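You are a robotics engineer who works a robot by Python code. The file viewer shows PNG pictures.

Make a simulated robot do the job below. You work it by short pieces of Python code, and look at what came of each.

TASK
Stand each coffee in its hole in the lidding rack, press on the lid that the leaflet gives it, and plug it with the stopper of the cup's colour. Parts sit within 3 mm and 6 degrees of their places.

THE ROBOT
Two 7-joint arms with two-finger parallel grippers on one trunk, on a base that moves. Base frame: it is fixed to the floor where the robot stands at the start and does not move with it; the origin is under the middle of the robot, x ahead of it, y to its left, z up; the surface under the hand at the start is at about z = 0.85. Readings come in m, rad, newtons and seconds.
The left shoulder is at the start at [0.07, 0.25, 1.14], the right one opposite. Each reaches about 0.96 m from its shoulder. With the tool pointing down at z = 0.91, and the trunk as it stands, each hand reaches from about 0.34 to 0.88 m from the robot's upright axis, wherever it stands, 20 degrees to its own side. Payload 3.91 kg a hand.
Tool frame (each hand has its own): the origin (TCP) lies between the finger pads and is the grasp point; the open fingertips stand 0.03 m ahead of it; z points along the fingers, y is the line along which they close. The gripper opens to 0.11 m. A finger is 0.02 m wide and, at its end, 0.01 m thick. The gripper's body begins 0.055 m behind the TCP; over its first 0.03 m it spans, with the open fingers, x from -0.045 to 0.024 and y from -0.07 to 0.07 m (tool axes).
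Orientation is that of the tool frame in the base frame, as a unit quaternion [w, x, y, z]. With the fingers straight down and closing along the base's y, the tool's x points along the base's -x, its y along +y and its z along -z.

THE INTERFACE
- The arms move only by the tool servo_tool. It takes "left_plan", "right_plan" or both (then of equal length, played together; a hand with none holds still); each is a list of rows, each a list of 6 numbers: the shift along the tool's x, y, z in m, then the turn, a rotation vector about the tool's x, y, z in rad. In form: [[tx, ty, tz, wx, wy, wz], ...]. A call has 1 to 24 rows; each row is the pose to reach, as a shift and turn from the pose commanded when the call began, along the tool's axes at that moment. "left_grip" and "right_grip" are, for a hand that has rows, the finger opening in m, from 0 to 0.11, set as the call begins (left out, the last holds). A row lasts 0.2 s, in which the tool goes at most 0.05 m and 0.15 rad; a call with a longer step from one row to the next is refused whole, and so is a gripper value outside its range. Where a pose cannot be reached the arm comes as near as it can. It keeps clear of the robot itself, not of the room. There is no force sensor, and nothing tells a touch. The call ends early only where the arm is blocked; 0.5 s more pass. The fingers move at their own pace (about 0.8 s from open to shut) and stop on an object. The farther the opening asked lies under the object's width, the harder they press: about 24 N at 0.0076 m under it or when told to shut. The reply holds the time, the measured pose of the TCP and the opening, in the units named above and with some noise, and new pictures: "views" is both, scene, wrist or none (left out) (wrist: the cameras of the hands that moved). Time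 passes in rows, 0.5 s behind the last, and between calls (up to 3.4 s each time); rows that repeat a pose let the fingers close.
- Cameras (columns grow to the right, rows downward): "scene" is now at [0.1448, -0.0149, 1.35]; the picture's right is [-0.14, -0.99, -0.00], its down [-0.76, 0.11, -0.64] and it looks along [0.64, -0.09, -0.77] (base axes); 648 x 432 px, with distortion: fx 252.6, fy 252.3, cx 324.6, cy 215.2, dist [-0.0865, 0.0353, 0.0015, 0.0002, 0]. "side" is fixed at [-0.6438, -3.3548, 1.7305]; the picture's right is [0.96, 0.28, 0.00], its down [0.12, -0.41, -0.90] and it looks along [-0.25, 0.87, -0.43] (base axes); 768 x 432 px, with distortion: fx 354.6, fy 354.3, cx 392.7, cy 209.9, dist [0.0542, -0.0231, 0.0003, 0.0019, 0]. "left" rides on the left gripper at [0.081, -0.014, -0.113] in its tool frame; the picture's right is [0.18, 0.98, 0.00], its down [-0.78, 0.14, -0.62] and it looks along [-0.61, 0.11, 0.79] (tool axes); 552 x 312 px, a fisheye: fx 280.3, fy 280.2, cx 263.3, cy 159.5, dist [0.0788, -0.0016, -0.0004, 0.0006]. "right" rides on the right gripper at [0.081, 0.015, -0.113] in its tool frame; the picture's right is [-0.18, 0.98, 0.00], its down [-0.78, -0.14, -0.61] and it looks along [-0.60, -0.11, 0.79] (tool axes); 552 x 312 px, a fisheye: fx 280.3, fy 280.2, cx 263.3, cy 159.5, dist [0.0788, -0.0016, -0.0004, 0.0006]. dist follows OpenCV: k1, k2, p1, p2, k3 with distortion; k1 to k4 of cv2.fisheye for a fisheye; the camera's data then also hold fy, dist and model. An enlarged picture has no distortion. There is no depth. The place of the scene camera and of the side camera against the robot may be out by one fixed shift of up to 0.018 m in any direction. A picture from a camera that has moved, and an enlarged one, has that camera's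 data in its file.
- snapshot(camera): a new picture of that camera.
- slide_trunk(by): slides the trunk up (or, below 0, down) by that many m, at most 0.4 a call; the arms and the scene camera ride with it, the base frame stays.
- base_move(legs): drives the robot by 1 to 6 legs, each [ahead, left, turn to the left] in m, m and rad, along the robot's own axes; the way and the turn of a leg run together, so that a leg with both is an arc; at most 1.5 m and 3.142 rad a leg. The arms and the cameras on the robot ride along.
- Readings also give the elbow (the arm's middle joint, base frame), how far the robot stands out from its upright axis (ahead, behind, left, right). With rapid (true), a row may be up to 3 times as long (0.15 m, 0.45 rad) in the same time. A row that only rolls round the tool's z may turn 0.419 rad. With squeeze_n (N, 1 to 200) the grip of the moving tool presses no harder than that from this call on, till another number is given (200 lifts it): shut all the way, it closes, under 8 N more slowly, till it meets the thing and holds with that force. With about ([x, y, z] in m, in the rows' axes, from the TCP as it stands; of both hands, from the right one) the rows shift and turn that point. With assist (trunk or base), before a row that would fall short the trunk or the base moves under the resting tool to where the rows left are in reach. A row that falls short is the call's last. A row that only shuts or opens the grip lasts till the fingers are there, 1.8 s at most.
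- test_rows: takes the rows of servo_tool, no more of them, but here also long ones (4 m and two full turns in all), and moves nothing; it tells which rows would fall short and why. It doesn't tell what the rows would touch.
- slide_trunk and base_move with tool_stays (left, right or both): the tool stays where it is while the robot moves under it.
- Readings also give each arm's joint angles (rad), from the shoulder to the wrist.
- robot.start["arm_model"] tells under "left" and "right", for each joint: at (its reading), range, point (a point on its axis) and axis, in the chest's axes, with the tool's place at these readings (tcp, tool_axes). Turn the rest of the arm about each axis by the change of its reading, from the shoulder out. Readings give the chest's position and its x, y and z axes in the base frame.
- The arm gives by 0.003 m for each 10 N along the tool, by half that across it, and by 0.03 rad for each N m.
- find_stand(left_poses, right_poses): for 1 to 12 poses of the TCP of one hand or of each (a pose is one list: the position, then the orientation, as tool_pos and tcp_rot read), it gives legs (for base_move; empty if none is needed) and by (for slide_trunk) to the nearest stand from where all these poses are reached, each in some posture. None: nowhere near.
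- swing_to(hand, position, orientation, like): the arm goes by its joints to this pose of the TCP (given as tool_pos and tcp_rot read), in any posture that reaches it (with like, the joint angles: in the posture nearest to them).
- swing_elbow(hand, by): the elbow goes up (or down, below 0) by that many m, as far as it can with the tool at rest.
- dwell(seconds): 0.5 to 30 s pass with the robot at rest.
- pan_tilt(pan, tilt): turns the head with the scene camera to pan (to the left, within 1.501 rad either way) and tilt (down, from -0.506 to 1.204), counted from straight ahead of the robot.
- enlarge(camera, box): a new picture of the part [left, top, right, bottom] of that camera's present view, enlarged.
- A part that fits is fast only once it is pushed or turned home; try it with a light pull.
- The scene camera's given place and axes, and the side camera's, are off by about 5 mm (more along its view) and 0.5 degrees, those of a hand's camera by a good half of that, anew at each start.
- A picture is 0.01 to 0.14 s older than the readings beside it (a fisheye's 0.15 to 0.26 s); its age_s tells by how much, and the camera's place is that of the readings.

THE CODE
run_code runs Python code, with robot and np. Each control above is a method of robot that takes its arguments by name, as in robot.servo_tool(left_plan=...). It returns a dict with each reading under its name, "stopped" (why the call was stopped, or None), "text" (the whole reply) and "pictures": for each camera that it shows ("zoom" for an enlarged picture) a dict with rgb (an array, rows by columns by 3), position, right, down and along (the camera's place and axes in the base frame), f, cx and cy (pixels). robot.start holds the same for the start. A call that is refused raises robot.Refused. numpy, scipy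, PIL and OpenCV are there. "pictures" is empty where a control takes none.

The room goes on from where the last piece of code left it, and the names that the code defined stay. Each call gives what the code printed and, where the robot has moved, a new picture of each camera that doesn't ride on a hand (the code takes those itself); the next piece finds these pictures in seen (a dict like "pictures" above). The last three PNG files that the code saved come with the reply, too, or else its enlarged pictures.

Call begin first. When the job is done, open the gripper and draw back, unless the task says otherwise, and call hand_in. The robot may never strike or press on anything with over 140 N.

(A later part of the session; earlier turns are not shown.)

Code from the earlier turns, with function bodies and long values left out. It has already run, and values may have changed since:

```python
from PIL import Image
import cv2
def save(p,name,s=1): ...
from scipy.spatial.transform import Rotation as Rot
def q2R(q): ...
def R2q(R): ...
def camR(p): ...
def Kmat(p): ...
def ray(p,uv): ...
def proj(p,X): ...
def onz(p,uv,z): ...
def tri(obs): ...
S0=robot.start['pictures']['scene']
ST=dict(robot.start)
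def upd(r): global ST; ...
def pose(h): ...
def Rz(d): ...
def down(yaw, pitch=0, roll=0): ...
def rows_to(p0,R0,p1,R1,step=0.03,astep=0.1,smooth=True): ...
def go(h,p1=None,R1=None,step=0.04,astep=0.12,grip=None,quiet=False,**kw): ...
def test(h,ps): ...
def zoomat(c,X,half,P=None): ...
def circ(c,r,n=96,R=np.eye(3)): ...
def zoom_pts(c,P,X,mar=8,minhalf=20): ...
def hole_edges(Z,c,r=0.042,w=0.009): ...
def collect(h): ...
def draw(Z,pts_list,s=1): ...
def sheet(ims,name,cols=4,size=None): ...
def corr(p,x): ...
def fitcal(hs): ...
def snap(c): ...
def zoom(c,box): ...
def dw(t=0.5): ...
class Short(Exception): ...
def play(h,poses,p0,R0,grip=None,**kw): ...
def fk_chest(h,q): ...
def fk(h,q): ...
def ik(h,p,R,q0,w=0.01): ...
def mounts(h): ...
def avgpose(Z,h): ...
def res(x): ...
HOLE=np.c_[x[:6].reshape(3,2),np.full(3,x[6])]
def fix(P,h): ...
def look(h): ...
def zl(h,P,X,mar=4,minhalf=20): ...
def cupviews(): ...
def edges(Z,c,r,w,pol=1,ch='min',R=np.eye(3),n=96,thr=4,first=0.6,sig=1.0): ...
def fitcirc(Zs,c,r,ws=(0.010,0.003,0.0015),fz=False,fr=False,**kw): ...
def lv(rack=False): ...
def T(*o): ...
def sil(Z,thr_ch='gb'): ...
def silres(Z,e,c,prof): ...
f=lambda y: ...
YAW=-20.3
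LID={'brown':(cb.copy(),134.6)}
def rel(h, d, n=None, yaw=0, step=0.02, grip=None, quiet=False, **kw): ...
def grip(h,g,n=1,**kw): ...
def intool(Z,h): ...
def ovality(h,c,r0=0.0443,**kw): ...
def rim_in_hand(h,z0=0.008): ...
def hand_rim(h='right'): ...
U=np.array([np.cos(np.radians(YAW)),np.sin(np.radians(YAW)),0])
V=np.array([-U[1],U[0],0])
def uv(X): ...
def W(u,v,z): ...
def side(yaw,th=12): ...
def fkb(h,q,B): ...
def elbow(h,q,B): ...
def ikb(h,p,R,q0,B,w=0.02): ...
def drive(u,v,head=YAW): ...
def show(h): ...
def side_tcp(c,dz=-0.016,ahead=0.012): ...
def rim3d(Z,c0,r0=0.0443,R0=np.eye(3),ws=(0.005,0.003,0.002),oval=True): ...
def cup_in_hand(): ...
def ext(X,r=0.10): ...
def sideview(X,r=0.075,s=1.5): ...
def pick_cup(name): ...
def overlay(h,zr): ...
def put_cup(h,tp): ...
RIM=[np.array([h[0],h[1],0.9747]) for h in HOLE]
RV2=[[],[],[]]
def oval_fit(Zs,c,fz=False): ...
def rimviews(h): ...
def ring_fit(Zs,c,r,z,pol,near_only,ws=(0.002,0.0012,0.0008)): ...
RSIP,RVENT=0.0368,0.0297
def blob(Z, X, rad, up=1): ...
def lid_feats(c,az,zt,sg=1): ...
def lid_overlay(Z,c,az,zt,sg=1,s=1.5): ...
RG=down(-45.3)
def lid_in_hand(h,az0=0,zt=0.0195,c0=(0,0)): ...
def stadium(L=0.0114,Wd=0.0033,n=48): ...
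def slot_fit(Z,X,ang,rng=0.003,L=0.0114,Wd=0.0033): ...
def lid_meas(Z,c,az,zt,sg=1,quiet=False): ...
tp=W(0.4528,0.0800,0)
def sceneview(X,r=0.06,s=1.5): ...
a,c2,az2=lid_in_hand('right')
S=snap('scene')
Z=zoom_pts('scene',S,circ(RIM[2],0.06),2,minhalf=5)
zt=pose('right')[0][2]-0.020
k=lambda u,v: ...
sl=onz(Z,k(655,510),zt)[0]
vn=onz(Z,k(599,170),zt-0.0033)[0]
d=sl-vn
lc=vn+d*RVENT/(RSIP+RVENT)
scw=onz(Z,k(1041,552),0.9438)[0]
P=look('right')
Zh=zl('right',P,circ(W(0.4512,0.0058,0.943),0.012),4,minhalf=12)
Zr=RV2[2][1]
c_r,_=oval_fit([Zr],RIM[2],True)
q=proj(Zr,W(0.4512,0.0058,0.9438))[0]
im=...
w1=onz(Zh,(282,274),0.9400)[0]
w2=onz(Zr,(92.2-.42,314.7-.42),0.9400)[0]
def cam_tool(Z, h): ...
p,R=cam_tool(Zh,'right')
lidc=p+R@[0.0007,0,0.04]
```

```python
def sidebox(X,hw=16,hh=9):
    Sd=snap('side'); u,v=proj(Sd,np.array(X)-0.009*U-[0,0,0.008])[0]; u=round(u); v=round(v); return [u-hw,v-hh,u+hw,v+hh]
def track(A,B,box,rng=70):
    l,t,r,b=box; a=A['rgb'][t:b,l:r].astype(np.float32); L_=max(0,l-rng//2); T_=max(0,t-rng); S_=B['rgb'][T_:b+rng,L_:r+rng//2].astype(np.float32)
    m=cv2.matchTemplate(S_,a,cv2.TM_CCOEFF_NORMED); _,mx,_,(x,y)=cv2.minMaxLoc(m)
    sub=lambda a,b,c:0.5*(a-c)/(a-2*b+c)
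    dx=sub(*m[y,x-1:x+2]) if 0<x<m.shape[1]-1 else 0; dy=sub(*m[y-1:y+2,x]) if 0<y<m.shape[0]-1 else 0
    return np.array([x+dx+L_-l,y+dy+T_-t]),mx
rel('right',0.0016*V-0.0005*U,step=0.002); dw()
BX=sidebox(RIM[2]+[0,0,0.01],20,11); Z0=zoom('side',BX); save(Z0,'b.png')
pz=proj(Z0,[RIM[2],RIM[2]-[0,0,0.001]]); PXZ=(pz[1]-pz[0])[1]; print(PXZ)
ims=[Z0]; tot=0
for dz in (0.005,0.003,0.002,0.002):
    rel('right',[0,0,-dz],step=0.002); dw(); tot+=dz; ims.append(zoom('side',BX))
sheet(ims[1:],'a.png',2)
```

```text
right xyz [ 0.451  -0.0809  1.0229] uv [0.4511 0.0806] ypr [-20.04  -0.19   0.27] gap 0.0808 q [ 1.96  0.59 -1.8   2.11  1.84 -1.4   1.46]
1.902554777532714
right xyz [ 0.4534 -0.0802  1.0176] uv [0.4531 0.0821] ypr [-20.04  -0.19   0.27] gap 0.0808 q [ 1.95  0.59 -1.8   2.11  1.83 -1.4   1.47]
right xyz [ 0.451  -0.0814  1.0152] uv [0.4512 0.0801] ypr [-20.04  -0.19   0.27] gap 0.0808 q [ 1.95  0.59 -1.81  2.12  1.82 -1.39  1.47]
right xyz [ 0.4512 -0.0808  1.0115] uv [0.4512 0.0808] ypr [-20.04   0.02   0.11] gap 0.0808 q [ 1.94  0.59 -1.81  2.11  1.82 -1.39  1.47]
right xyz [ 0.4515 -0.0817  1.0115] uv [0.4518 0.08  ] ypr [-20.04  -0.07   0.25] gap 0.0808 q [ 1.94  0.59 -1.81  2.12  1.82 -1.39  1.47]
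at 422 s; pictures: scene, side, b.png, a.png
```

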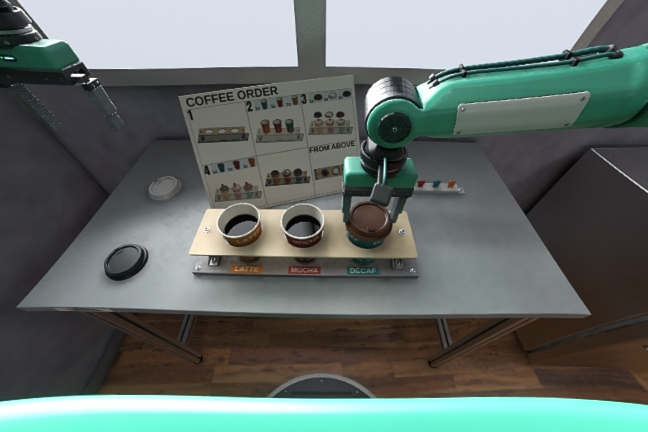

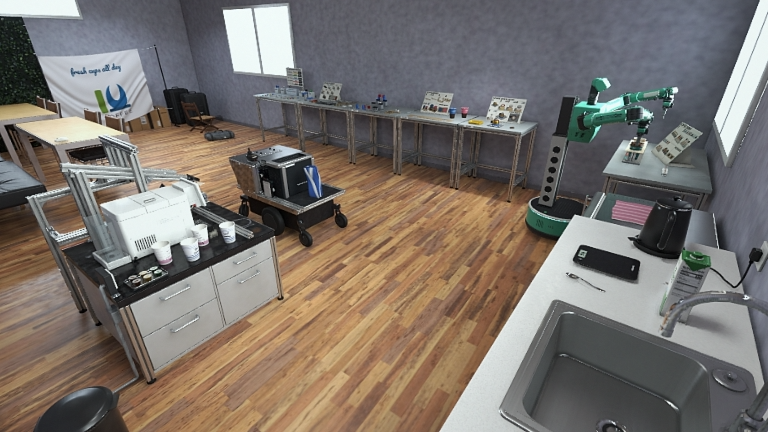

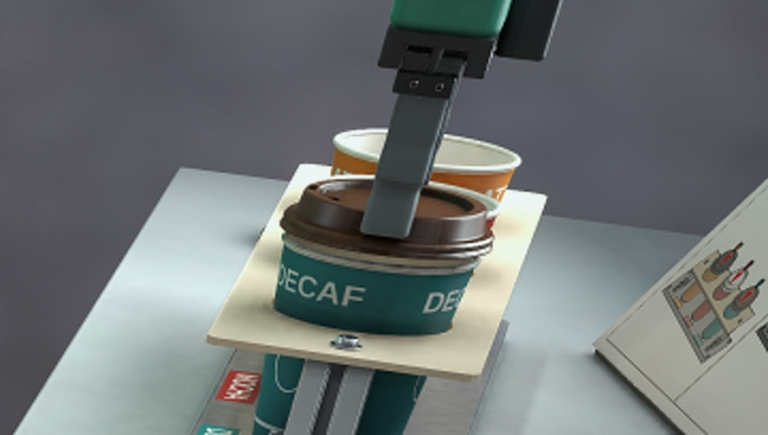

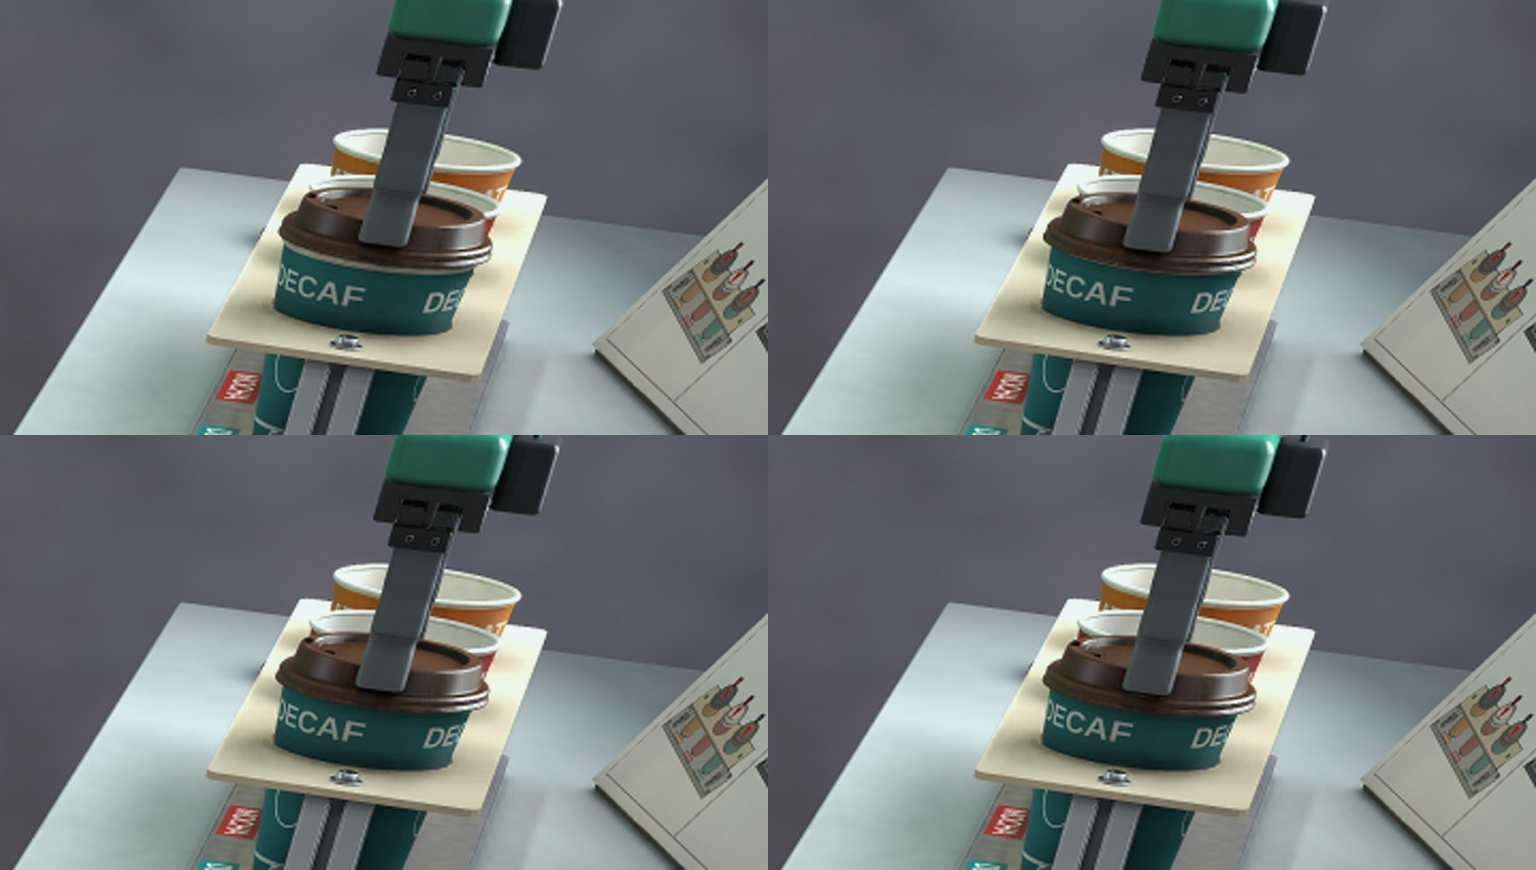

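```python
B_HAND=(385,30,480,100); B_LF=(283,205,345,240); B_LB=(420,215,490,256); B_CUP=(275,275,370,320)
def report(Z,tot):
    o=[track(Z0,Z,b) for b in (B_HAND,B_LF,B_LB,B_CUP)]
    print('cmd %.1f'%(tot*1000),'hand/lidF/lidB/cup dz',[round(float(d[1]/PXZ),2) for d,m in o],'dx',[round(float(d[0]),1) for d,m in o],'q',[round(m,2) for d,m in o])
for Z,t in zip(ims[1:],(0.005,0.008,0.010,0.012)): report(Z,t)
for dz in (0.002,0.002,0.002):
    rel('right',[0,0,-dz],step=0.002,quiet=True); dw(); tot+=dz; ims.append(zoom('side',BX)); report(ims[-1],tot); print(pose('right')[0],ST['right_finger_gap'])
sideview(RIM[2],0.06,2).save('a.png')
```

```text
cmd 5.0 hand/lidF/lidB/cup dz [4.56, 4.37, 4.34, -0.0] dx [-1.8, -1.5, -1.2, -0.0] q [0.98, 0.91, 0.97, 1.0]
cmd 8.0 hand/lidF/lidB/cup dz [7.56, 7.15, 7.4, 0.05] dx [-4.8, -4.9, -5.6, -0.1] q [0.98, 0.9, 0.96, 1.0]
cmd 10.0 hand/lidF/lidB/cup dz [10.01, 9.63, 9.96, 0.1] dx [-4.4, -4.3, -6.0, 0.1] q [0.99, 0.91, 0.96, 0.99]
cmd 12.0 hand/lidF/lidB/cup dz [11.85, 11.26, 11.54, 0.16] dx [-5.7, -5.2, -6.0, -0.1] q [0.97, 0.9, 0.96, 0.98]
cmd 14.0 hand/lidF/lidB/cup dz [11.74, 11.5, 11.96, 0.18] dx [-5.3, -5.6, -7.4, -0.1] q [0.97, 0.91, 0.95, 0.98]
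[ 0.4515 -0.0815  1.0112] 0.0808
cmd 16.0 hand/lidF/lidB/cup dz [11.75, 11.54, 11.99, 0.17] dx [-5.3, -5.5, -7.3, -0.1] q [0.97, 0.9, 0.95, 0.98]
[ 0.4515 -0.0814  1.0111] 0.0808
cmd 18.0 hand/lidF/lidB/cup dz [12.6, 11.36, 11.96, 0.11] dx [-6.0, -5.4, -7.4, -0.0] q [0.99, 0.9, 0.94, 0.99]
[ 0.4517 -0.0805  1.0096] 0.0808
at 426 s; pictures: scene, side, a.png
```

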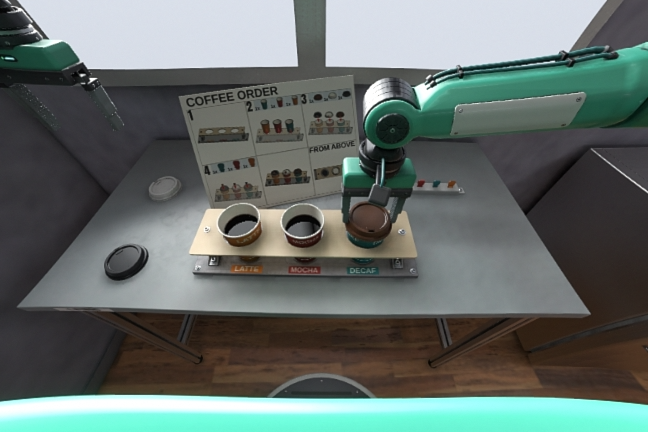

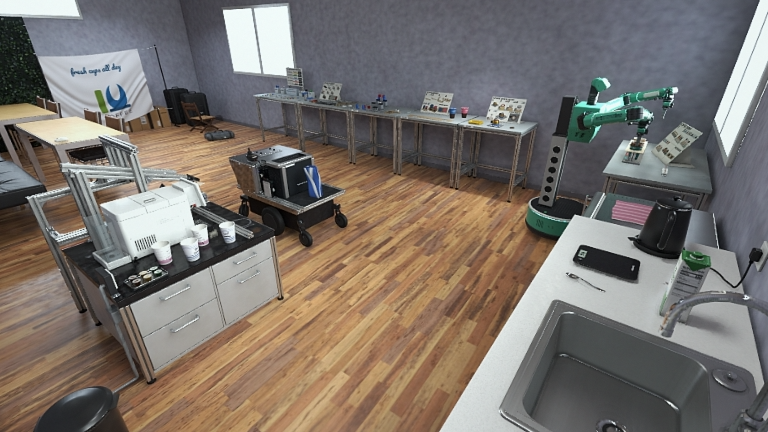

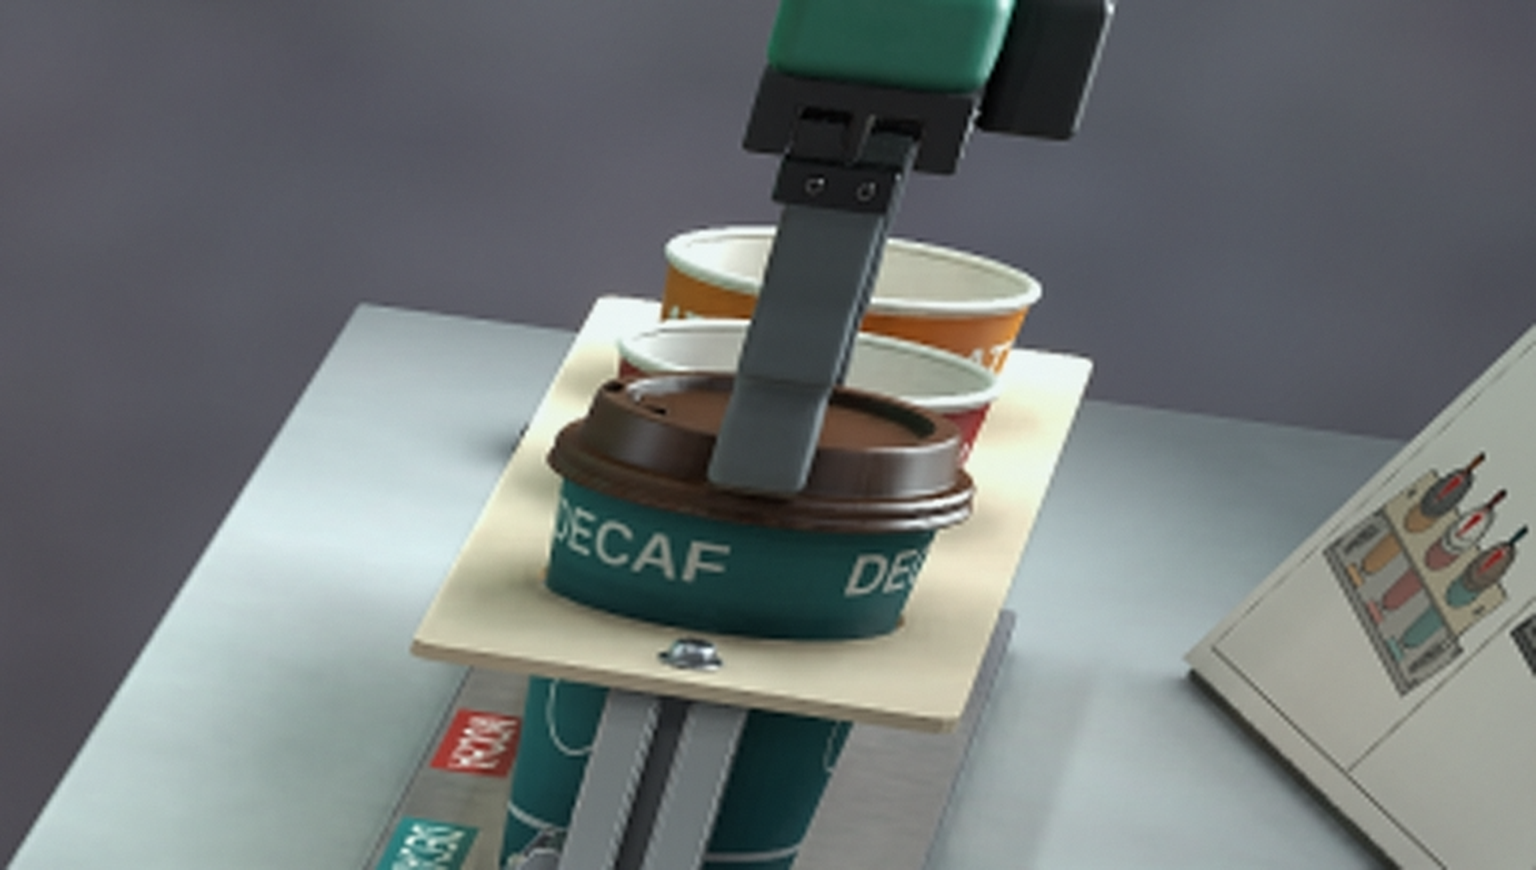

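```python
for dz in (0.002,0.002,0.002,0.002):
    rel('right',[0,0,-dz],step=0.002,quiet=True); dw(); tot+=dz; ims.append(zoom('side',BX)); report(ims[-1],tot); print(pose('right')[0],ST['right_finger_gap'])
sideview(RIM[2],0.06,2).save('a.png'); sceneview(RIM[2],0.06,1.5).save('b.png')
```

```text
cmd 20.0 hand/lidF/lidB/cup dz [14.22, 11.35, 11.98, 0.15] dx [-7.1, -6.3, -8.1, -0.0] q [0.98, 0.9, 0.94, 0.98]
[ 0.4521 -0.0821  1.0084] 0.0804
cmd 22.0 hand/lidF/lidB/cup dz [14.28, 11.36, 11.98, 0.15] dx [-8.4, -7.1, -9.1, -0.0] q [0.98, 0.9, 0.94, 0.98]
[ 0.4515 -0.0813  1.0087] 0.0804
cmd 24.0 hand/lidF/lidB/cup dz [14.39, 11.37, 11.98, 0.15] dx [-8.5, -7.1, -9.1, -0.0] q [0.98, 0.9, 0.94, 0.98]
[ 0.4515 -0.0813  1.0087] 0.0804
cmd 26.0 hand/lidF/lidB/cup dz [14.44, 11.43, 12.01, 0.15] dx [-8.6, -7.0, -8.9, 0.0] q [0.98, 0.9, 0.95, 0.98]
[ 0.4515 -0.0812  1.0086] 0.0804
at 430 s; pictures: scene, side, a.png, b.png
```

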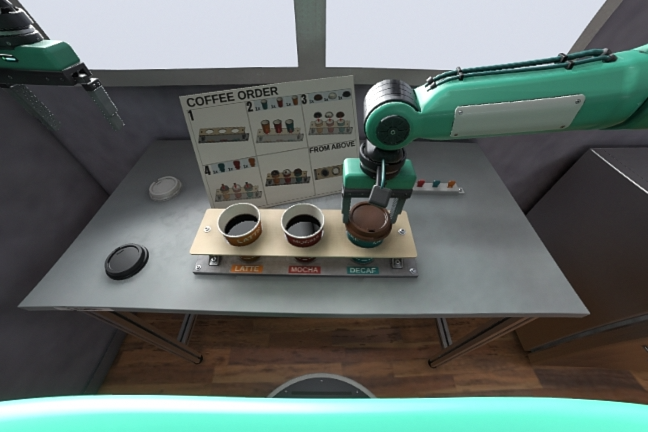

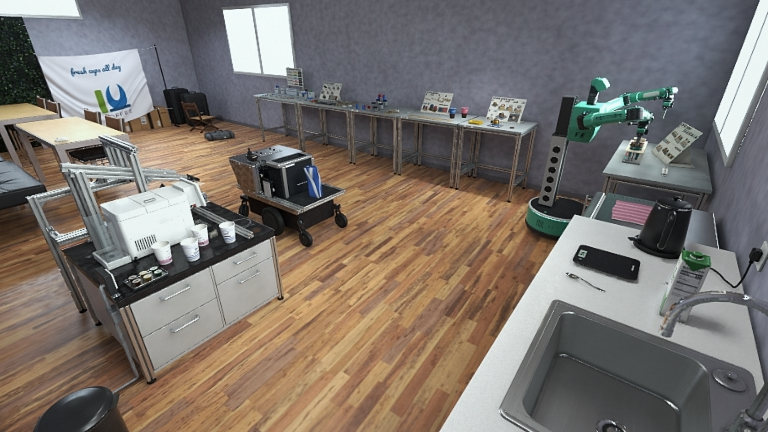

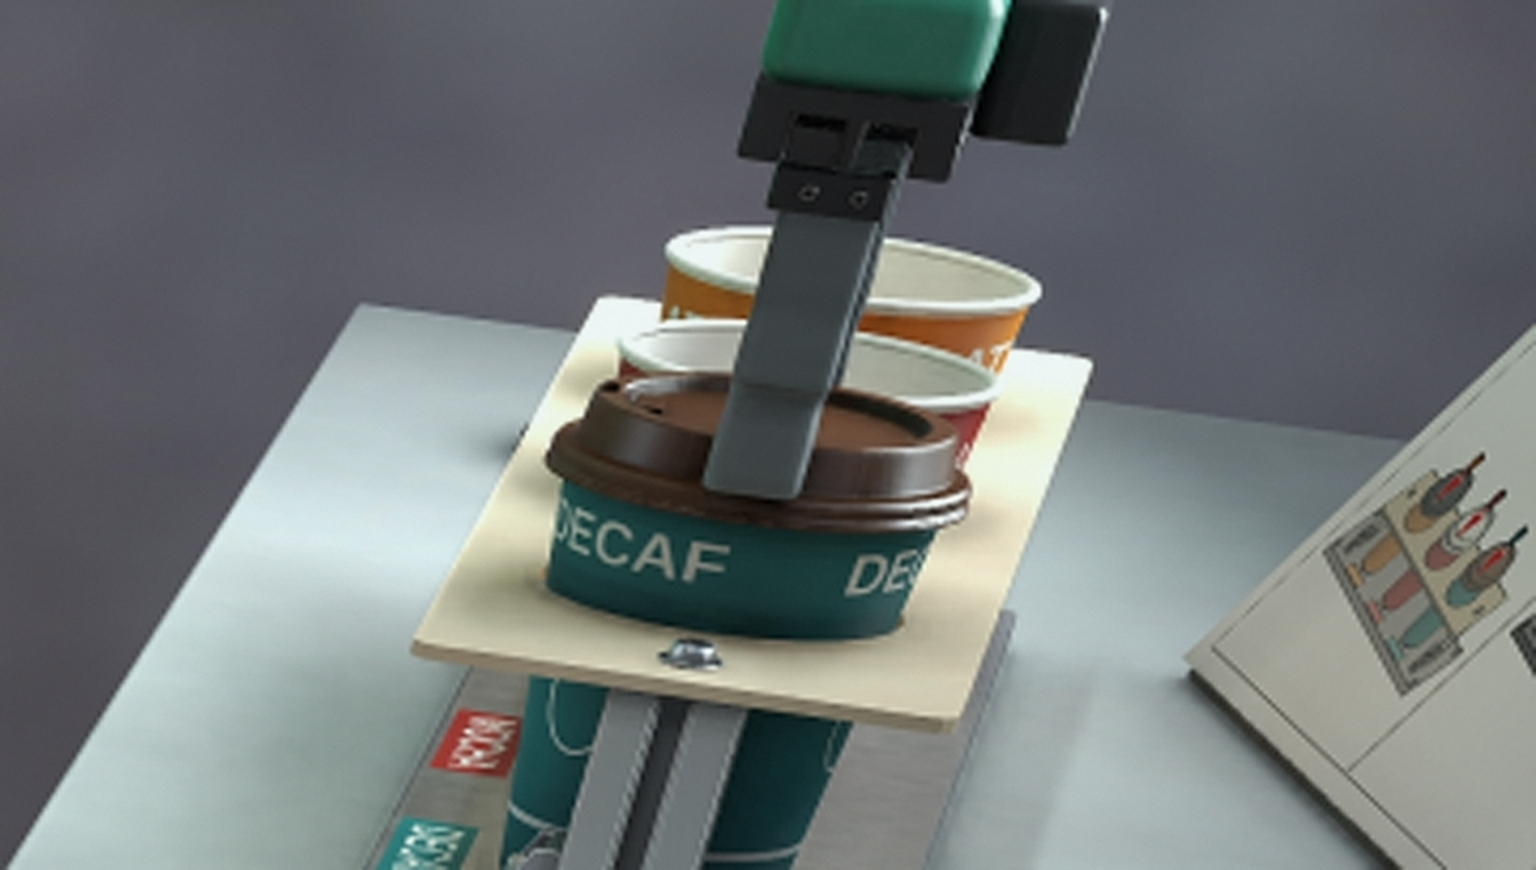

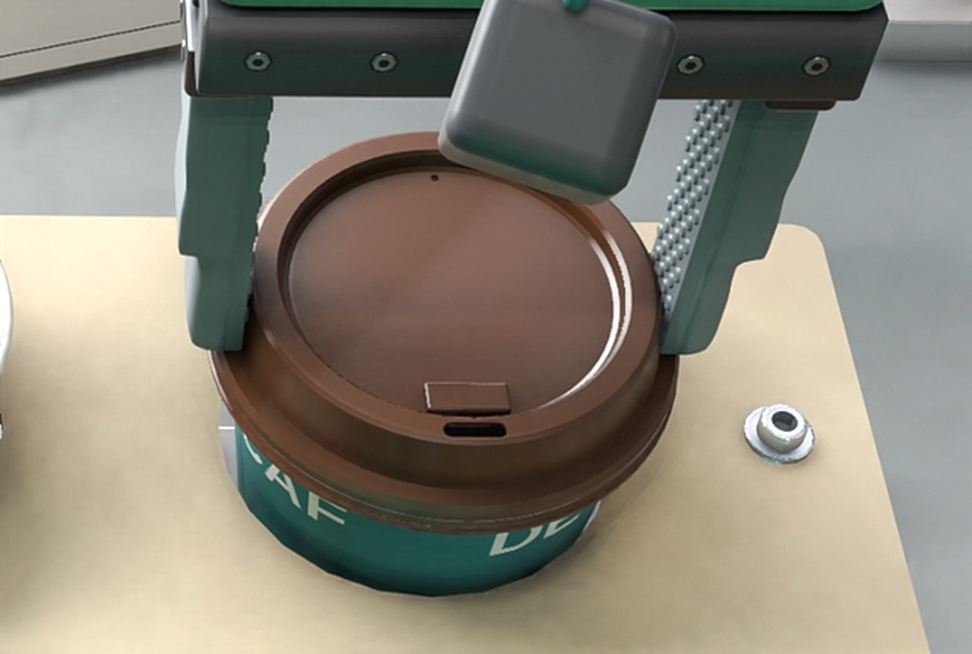

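```python
for dz in (0.008,0.0036,0.0015,0.0015):
    rel('right',[0,0,dz],step=0.002,quiet=True); dw(); tot-=dz; ims.append(zoom('side',BX)); report(ims[-1],tot); print(pose('right')[0],ST['right_finger_gap'])
sideview(RIM[2],0.06,2).save('a.png')
```

```text
cmd 18.0 hand/lidF/lidB/cup dz [14.37, 11.3, 11.7, 0.12] dx [-8.1, -6.7, -6.6, 0.1] q [0.98, 0.9, 0.94, 0.98]
[ 0.4516 -0.0812  1.0087] 0.0804
cmd 14.4 hand/lidF/lidB/cup dz [14.28, 11.26, 11.63, 0.11] dx [-7.8, -6.7, -6.8, 0.0] q [0.98, 0.9, 0.95, 0.99]
[ 0.4516 -0.0813  1.0089] 0.0804
cmd 12.9 hand/lidF/lidB/cup dz [13.08, 10.07, 10.5, -0.95] dx [-8.5, -7.5, -8.0, -0.5] q [0.98, 0.89, 0.96, 0.95]
[ 0.4512 -0.0813  1.0098] 0.0804
cmd 11.4 hand/lidF/lidB/cup dz [12.23, 9.41, 9.94, -1.62] dx [-7.0, -6.3, -7.9, 0.6] q [0.98, 0.9, 0.96, 0.93]
[ 0.4504 -0.0808  1.0108] 0.0804
at 436 s; pictures: scene, side, a.png
```

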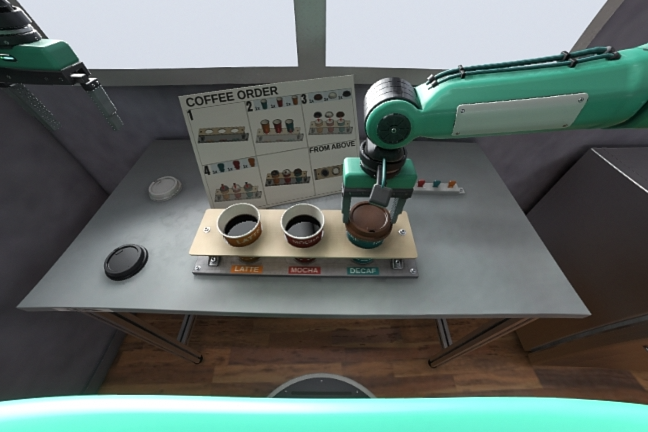

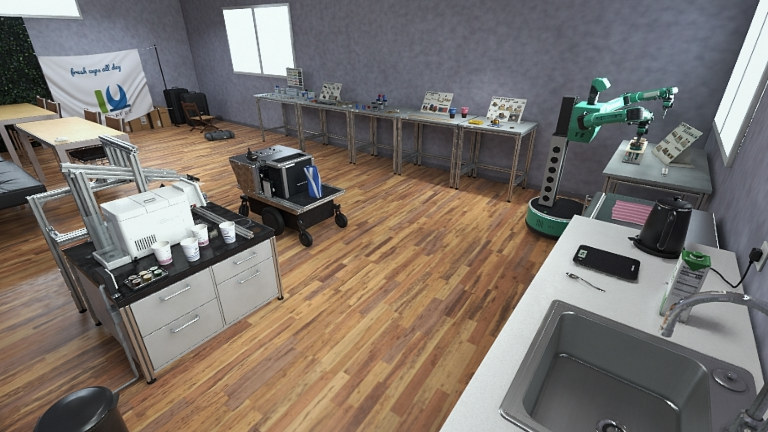

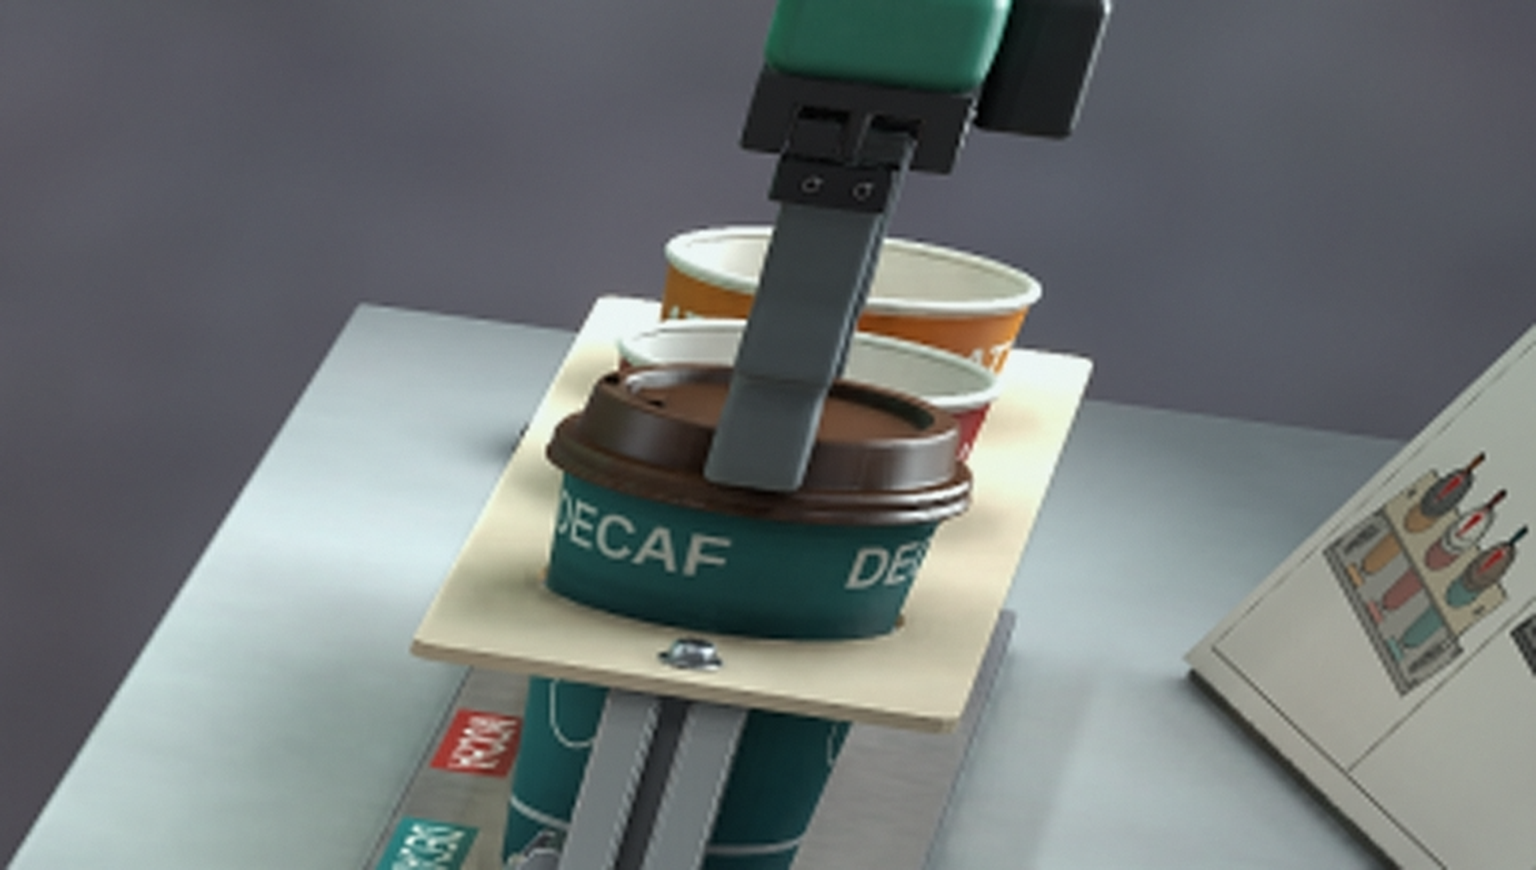

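```python
def washer(h,X):
    P=look(h); Z=zl(h,P,circ(X,0.012),4,minhalf=12)
    c,r,E,m=fitcirc([Z],X,0.0062,ws=(0.0025,0.001),fz=True,pol=-1,ch='rb',thr=1.5)
    return c,r,Z,E
WR=W(0.4512,0.0049,0.9398)
c_,r_,Zw,E=washer('right',WR); p,R=cam_tool(Zw,'right'); print('washer',uv(c_),r_,'tcp-washer',uv(p+R@[0.0007,0,0.02]-c_),np.degrees(Rot.from_matrix(R@down(YAW).T).as_rotvec()))
a=draw(Zw,[(E[0],'lime')])
rel('right',0.0015*V,step=0.002); dw()
c_,r_,Zw,E=washer('right',WR); p,R=cam_tool(Zw,'right'); print('washer',uv(c_),r_,'tcp-washer',uv(p+R@[0.0007,0,0.02]-c_),np.degrees(Rot.from_matrix(R@down(YAW).T).as_rotvec()))
sheet([a,sceneview(RIM[2]-[0,0,0.02],0.06,1),lid_in_hand('right',zt=0.0175)[0]],'a.png')
```

```text
washer [[0.4509 0.0041 0.9398]] 0.007286252196150651 tcp-washer [[-0.0006  0.0763  0.0502]] [0.0239 0.0631 0.2909]
right xyz [ 0.4524 -0.0782  1.01  ] uv [0.4514 0.0836] ypr [-20.04   0.11  -0.02] gap 0.0804 q [ 1.94  0.59 -1.81  2.12  1.82 -1.39  1.48]
washer [[0.4507 0.0054 0.9398]] 0.007291916848997605 tcp-washer [[-0.0005  0.0773  0.0505]] [ 0.027  -0.0089  0.258 ]
lid c [ 0.0009 -0.    ] uv [0.0009 0.0003] az -0.1 len 66.2 slotaz -0.2 vent [1.1 1.1]
at 437 s; pictures: scene, side
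```

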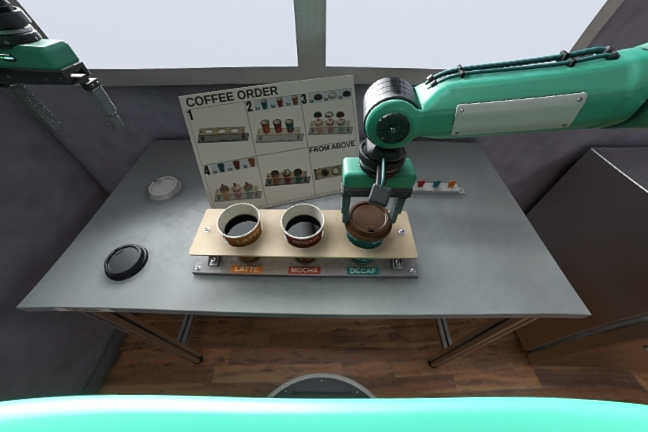

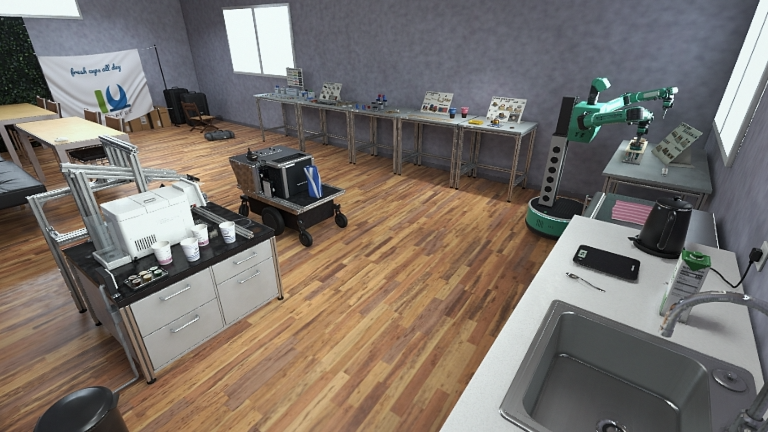

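```python
rel('right',[0,0,-0.004],step=0.002); dw(); report(zoom('side',BX),0)
rel('right',[0,0,0.001],step=0.002,quiet=True)
grip('right',0.086,n=2); grip('right',0.098,n=1)
rel('right',[0,0,0.05],step=0.012); dw(); report(zoom('side',BX),0)
ZT=0.9915
P=look('right'); Z=zl('right',P,circ([*HOLE[2][:2],0.985],0.056)); c2,az2,A=lid_meas(Z,HOLE[2],159.7,ZT)
lid_overlay(Z,c2,az2,ZT).save('a.png'); sceneview(RIM[2]-[0,0,0.01],0.07,1.5).save('b.png')
```

```text
right xyz [ 0.4531 -0.0802  1.009 ] uv [0.4528 0.082 ] ypr [-20.04   0.11  -0.02] gap 0.0804 q [ 1.93  0.58 -1.81  2.11  1.81 -1.39  1.47]
cmd 0.0 hand/lidF/lidB/cup dz [13.8, 10.97, 11.47, -0.13] dx [-5.3, -4.4, -5.9, 2.4] q [0.97, 0.9, 0.96, 0.97]
right xyz [ 0.4532 -0.0803  1.0093] uv [0.4529 0.0819] ypr [-19.92   0.11  -0.02] gap 0.0854 q [ 1.93  0.58 -1.81  2.11  1.81 -1.39  1.47]
right xyz [ 0.4524 -0.08    1.0083] uv [0.4521 0.0819] ypr [-19.92   0.09  -0.13] gap 0.0979 q [ 1.93  0.58 -1.81  2.11  1.81 -1.4   1.47]
right xyz [ 0.4524 -0.0801  1.0583] uv [0.4521 0.0818] ypr [-19.92   0.09  -0.13] gap 0.0979 q [ 2.01  0.59 -1.75  2.08  1.92 -1.46  1.44]
cmd 0.0 hand/lidF/lidB/cup dz [30.38, 10.93, 11.47, -0.13] dx [-16.0, -4.5, -5.8, 2.4] q [0.71, 0.9, 0.96, 0.97]
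lid c [ 0.4519 -0.0796] uv [0.4515 0.0822] az 160.1 len 66.0 slotaz 159.9 vent [1.4 1.3]
at 443 s; pictures: scene, side, a.png, b.png
```

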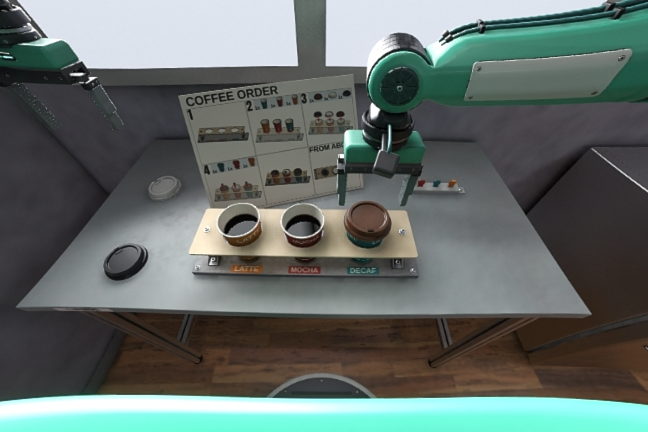

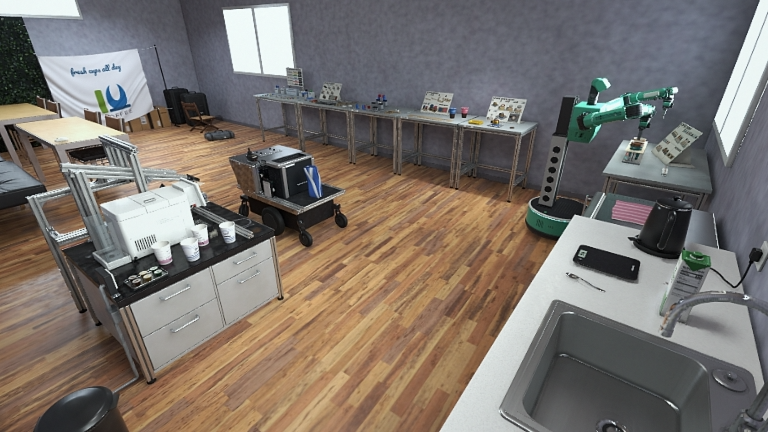

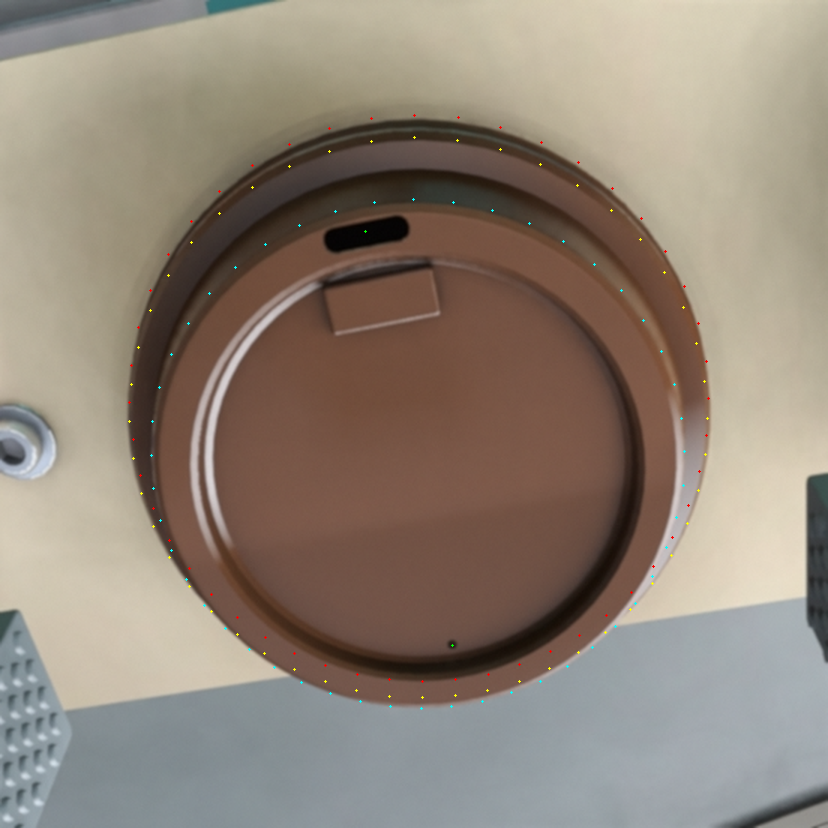

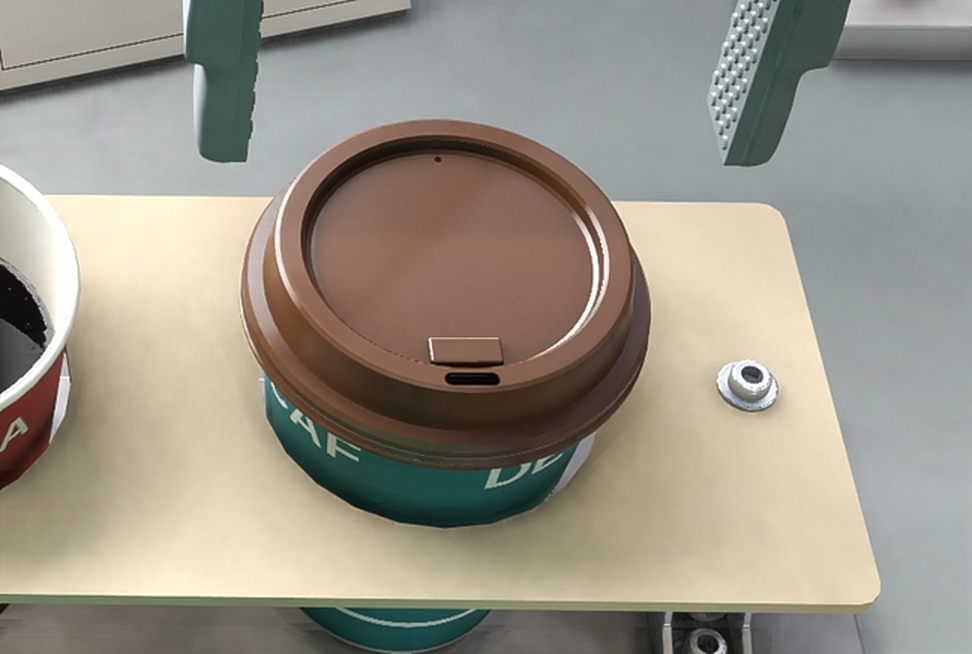

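```python
go('right',W(0.44,0.05,1.12),down(YAW),quiet=True)
go('right',W(0.33,-0.2,1.14),down(YAW))
S=snap('scene'); print('leaflet TL',uv(tri([(S0,(190,78)),(S,(179,96))])[0]))
go('left',W(0.43,0.62,1.0),down(YAW+10)); dw()
P=look('left'); Zb=zl('left',P,circ([0.611,0.44,0.865],0.062))
go('left',W(0.60,0.65,1.03),down(YAW+20)); dw()
P=look('left'); Zw_=zl('left',P,circ([0.838,0.372,0.865],0.062))
sheet([Zb,Zw_],'a.png'); save(P,'b.png',1.5)
```

```text
right xyz [ 0.2386 -0.3004  1.1376] uv [ 0.328 -0.199] ypr [-20.39   0.25   0.07] gap 0.0979 q [ 2.2   1.46 -1.57  2.35  2.08 -1.95  0.99]
leaflet TL [[0.717  0.5161 1.1024]]
left xyz [0.6195 0.4334 0.9993] uv [0.4307 0.6214] ypr [-10.33  -0.36  -0.2 ] gap 0.1101 q [ 1.85  1.48 -1.74  2.11 -1.5   1.65 -2.35]
left xyz [0.7879 0.3991 1.0292] uv [0.6005 0.6477] ypr [-0.23  0.46 -0.12] gap 0.1101 q [ 1.87  1.11 -1.79  1.52 -1.43  1.63 -2.4 ]
at 451 s; pictures: scene, side, a.png, b.png
```

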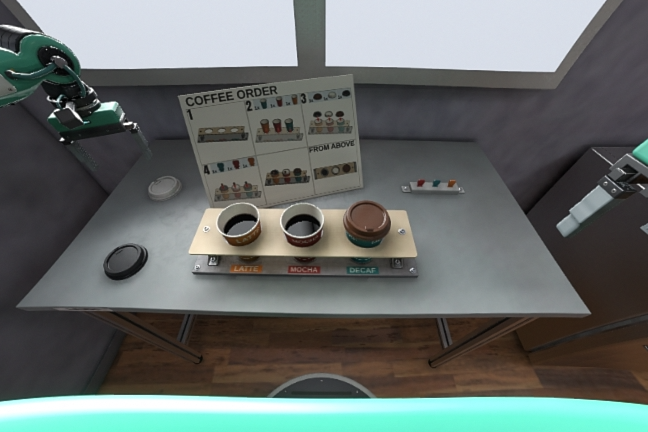

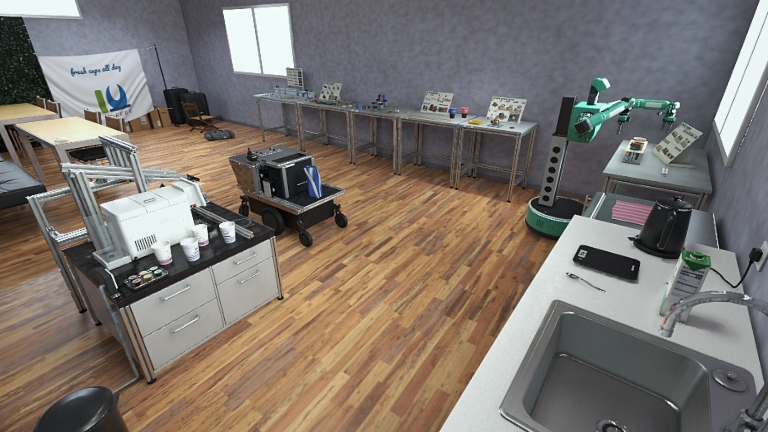

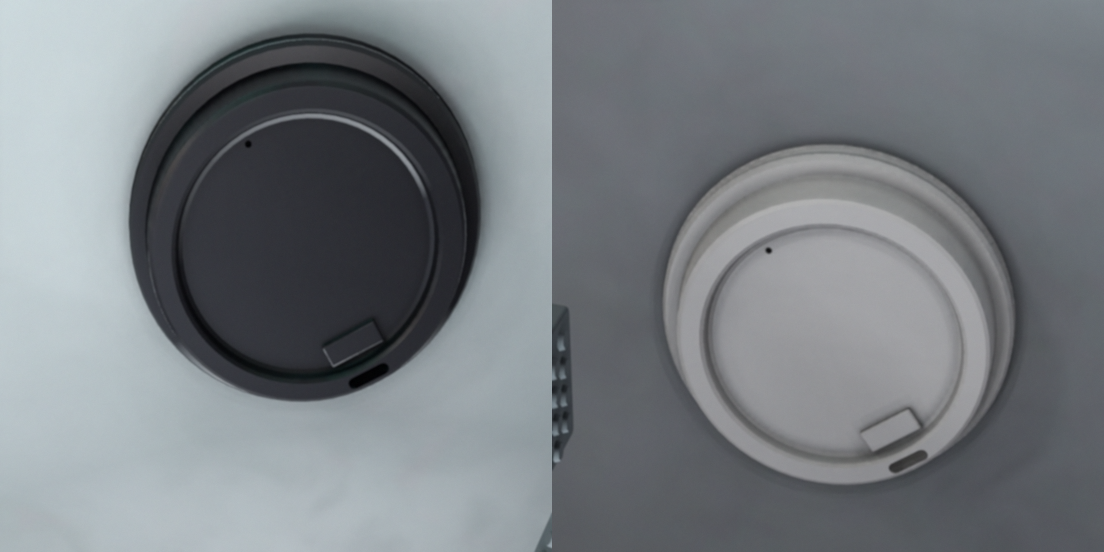

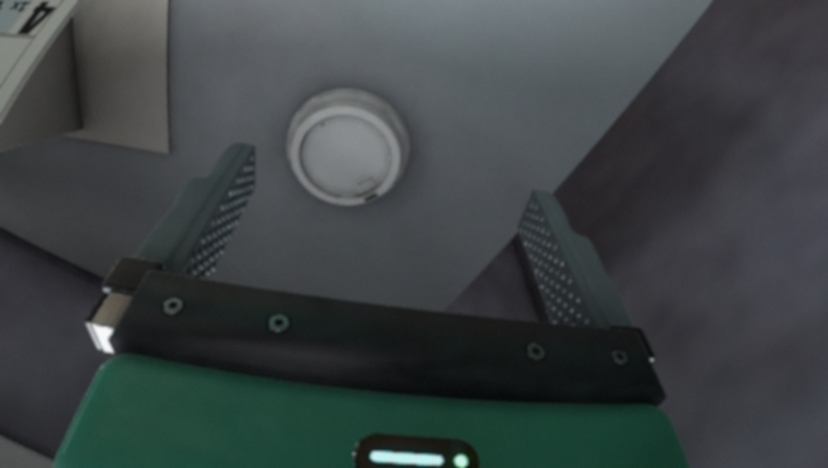

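```python
def lid_from(Z,sl,vn,zt=0.8708):
    a=onz(Z,sl,zt)[0]; b=onz(Z,vn,zt-0.0033)[0]; d=(a-b)[:2]; c=b[:2]+d*RVENT/(RSIP+RVENT); return lid_meas(Z,c,np.degrees(np.arctan2(d[1],d[0])),zt)
LID['black']=lid_from(Zb,(368.5,376),(248,144))[:2]; LID['white']=lid_from(Zw_,(908-552,461),(768.5-552,250.5))[:2]
go('left',W(0.46,0.58,1.10),down(30),quiet=True)
RV3=[[],[],[]]
def rimviews(h):
    dw(); P=look(h)
    for j,c in enumerate(RIM[:2]):
        q=proj(P,circ(c,0.047))
        if q[:,0].min()<0 or q[:,0].max()>552 or q[:,1].min()<0 or q[:,1].max()>180: continue
        RV3[j].append(zl(h,P,circ(c,0.056))); print(j,end=' '); oval_fit([RV3[j][-1]],c,True)
    return P
Ps=[]
for p in [W(0.452,0.338,1.08),W(0.452,0.338,1.045),W(0.452,0.21,1.05),W(0.452,0.21,1.08)]:
    go('left',p,down(110)); Ps.append(rimviews('left'))
sheet(Ps,'a.png',2)
```

```text
lid c [0.6134 0.448 ] uv [0.4198 0.633 ] az 29.7 len 66.8 slotaz 30.2 vent [1.3 1.3]
lid c [0.8455 0.3727] uv [0.6637 0.6429] az 38.9 len 66.6 slotaz 38.6 vent [1.2 1.2]
left xyz [0.5398 0.1599 1.0798] uv [0.4508 0.3372] ypr [110.11  -0.28   0.2 ] gap 0.1101 q [ 2.09  0.77 -1.8   2.12 -1.18  1.5   0.42]
0 uv [0.4499 0.3386 0.9747] r 43.77 oval 0.72 at -27 med 0.04
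left xyz [0.5409 0.1581 1.0436] uv [0.4525 0.3359] ypr [109.95   0.45   0.24] gap 0.1101 q [ 2.03  0.78 -1.83  2.15 -1.26  1.44  0.44]
0 uv [0.4498 0.3373 0.9747] r 43.62 oval 0.75 at -28 med 0.04
left xyz [0.498  0.0404 1.0485] uv [0.4531 0.2107] ypr [110.11  -0.29  -0.22] gap 0.1101 q [ 2.02  0.43 -1.78  2.   -1.21  1.4   0.62]
1 uv [0.45   0.2113 0.9747] r 43.90 oval 0.56 at -30 med 0.06
left xyz [0.495  0.0411 1.0808] uv [0.45   0.2103] ypr [110.11  -0.2   -0.28] gap 0.1101 q [ 2.05  0.44 -1.74  1.99 -1.16  1.44  0.61]
1 uv [0.4514 0.2109 0.9747] r 43.87 oval 0.52 at -26 med 0.06
at 463 s; pictures: scene, side, a.png
```

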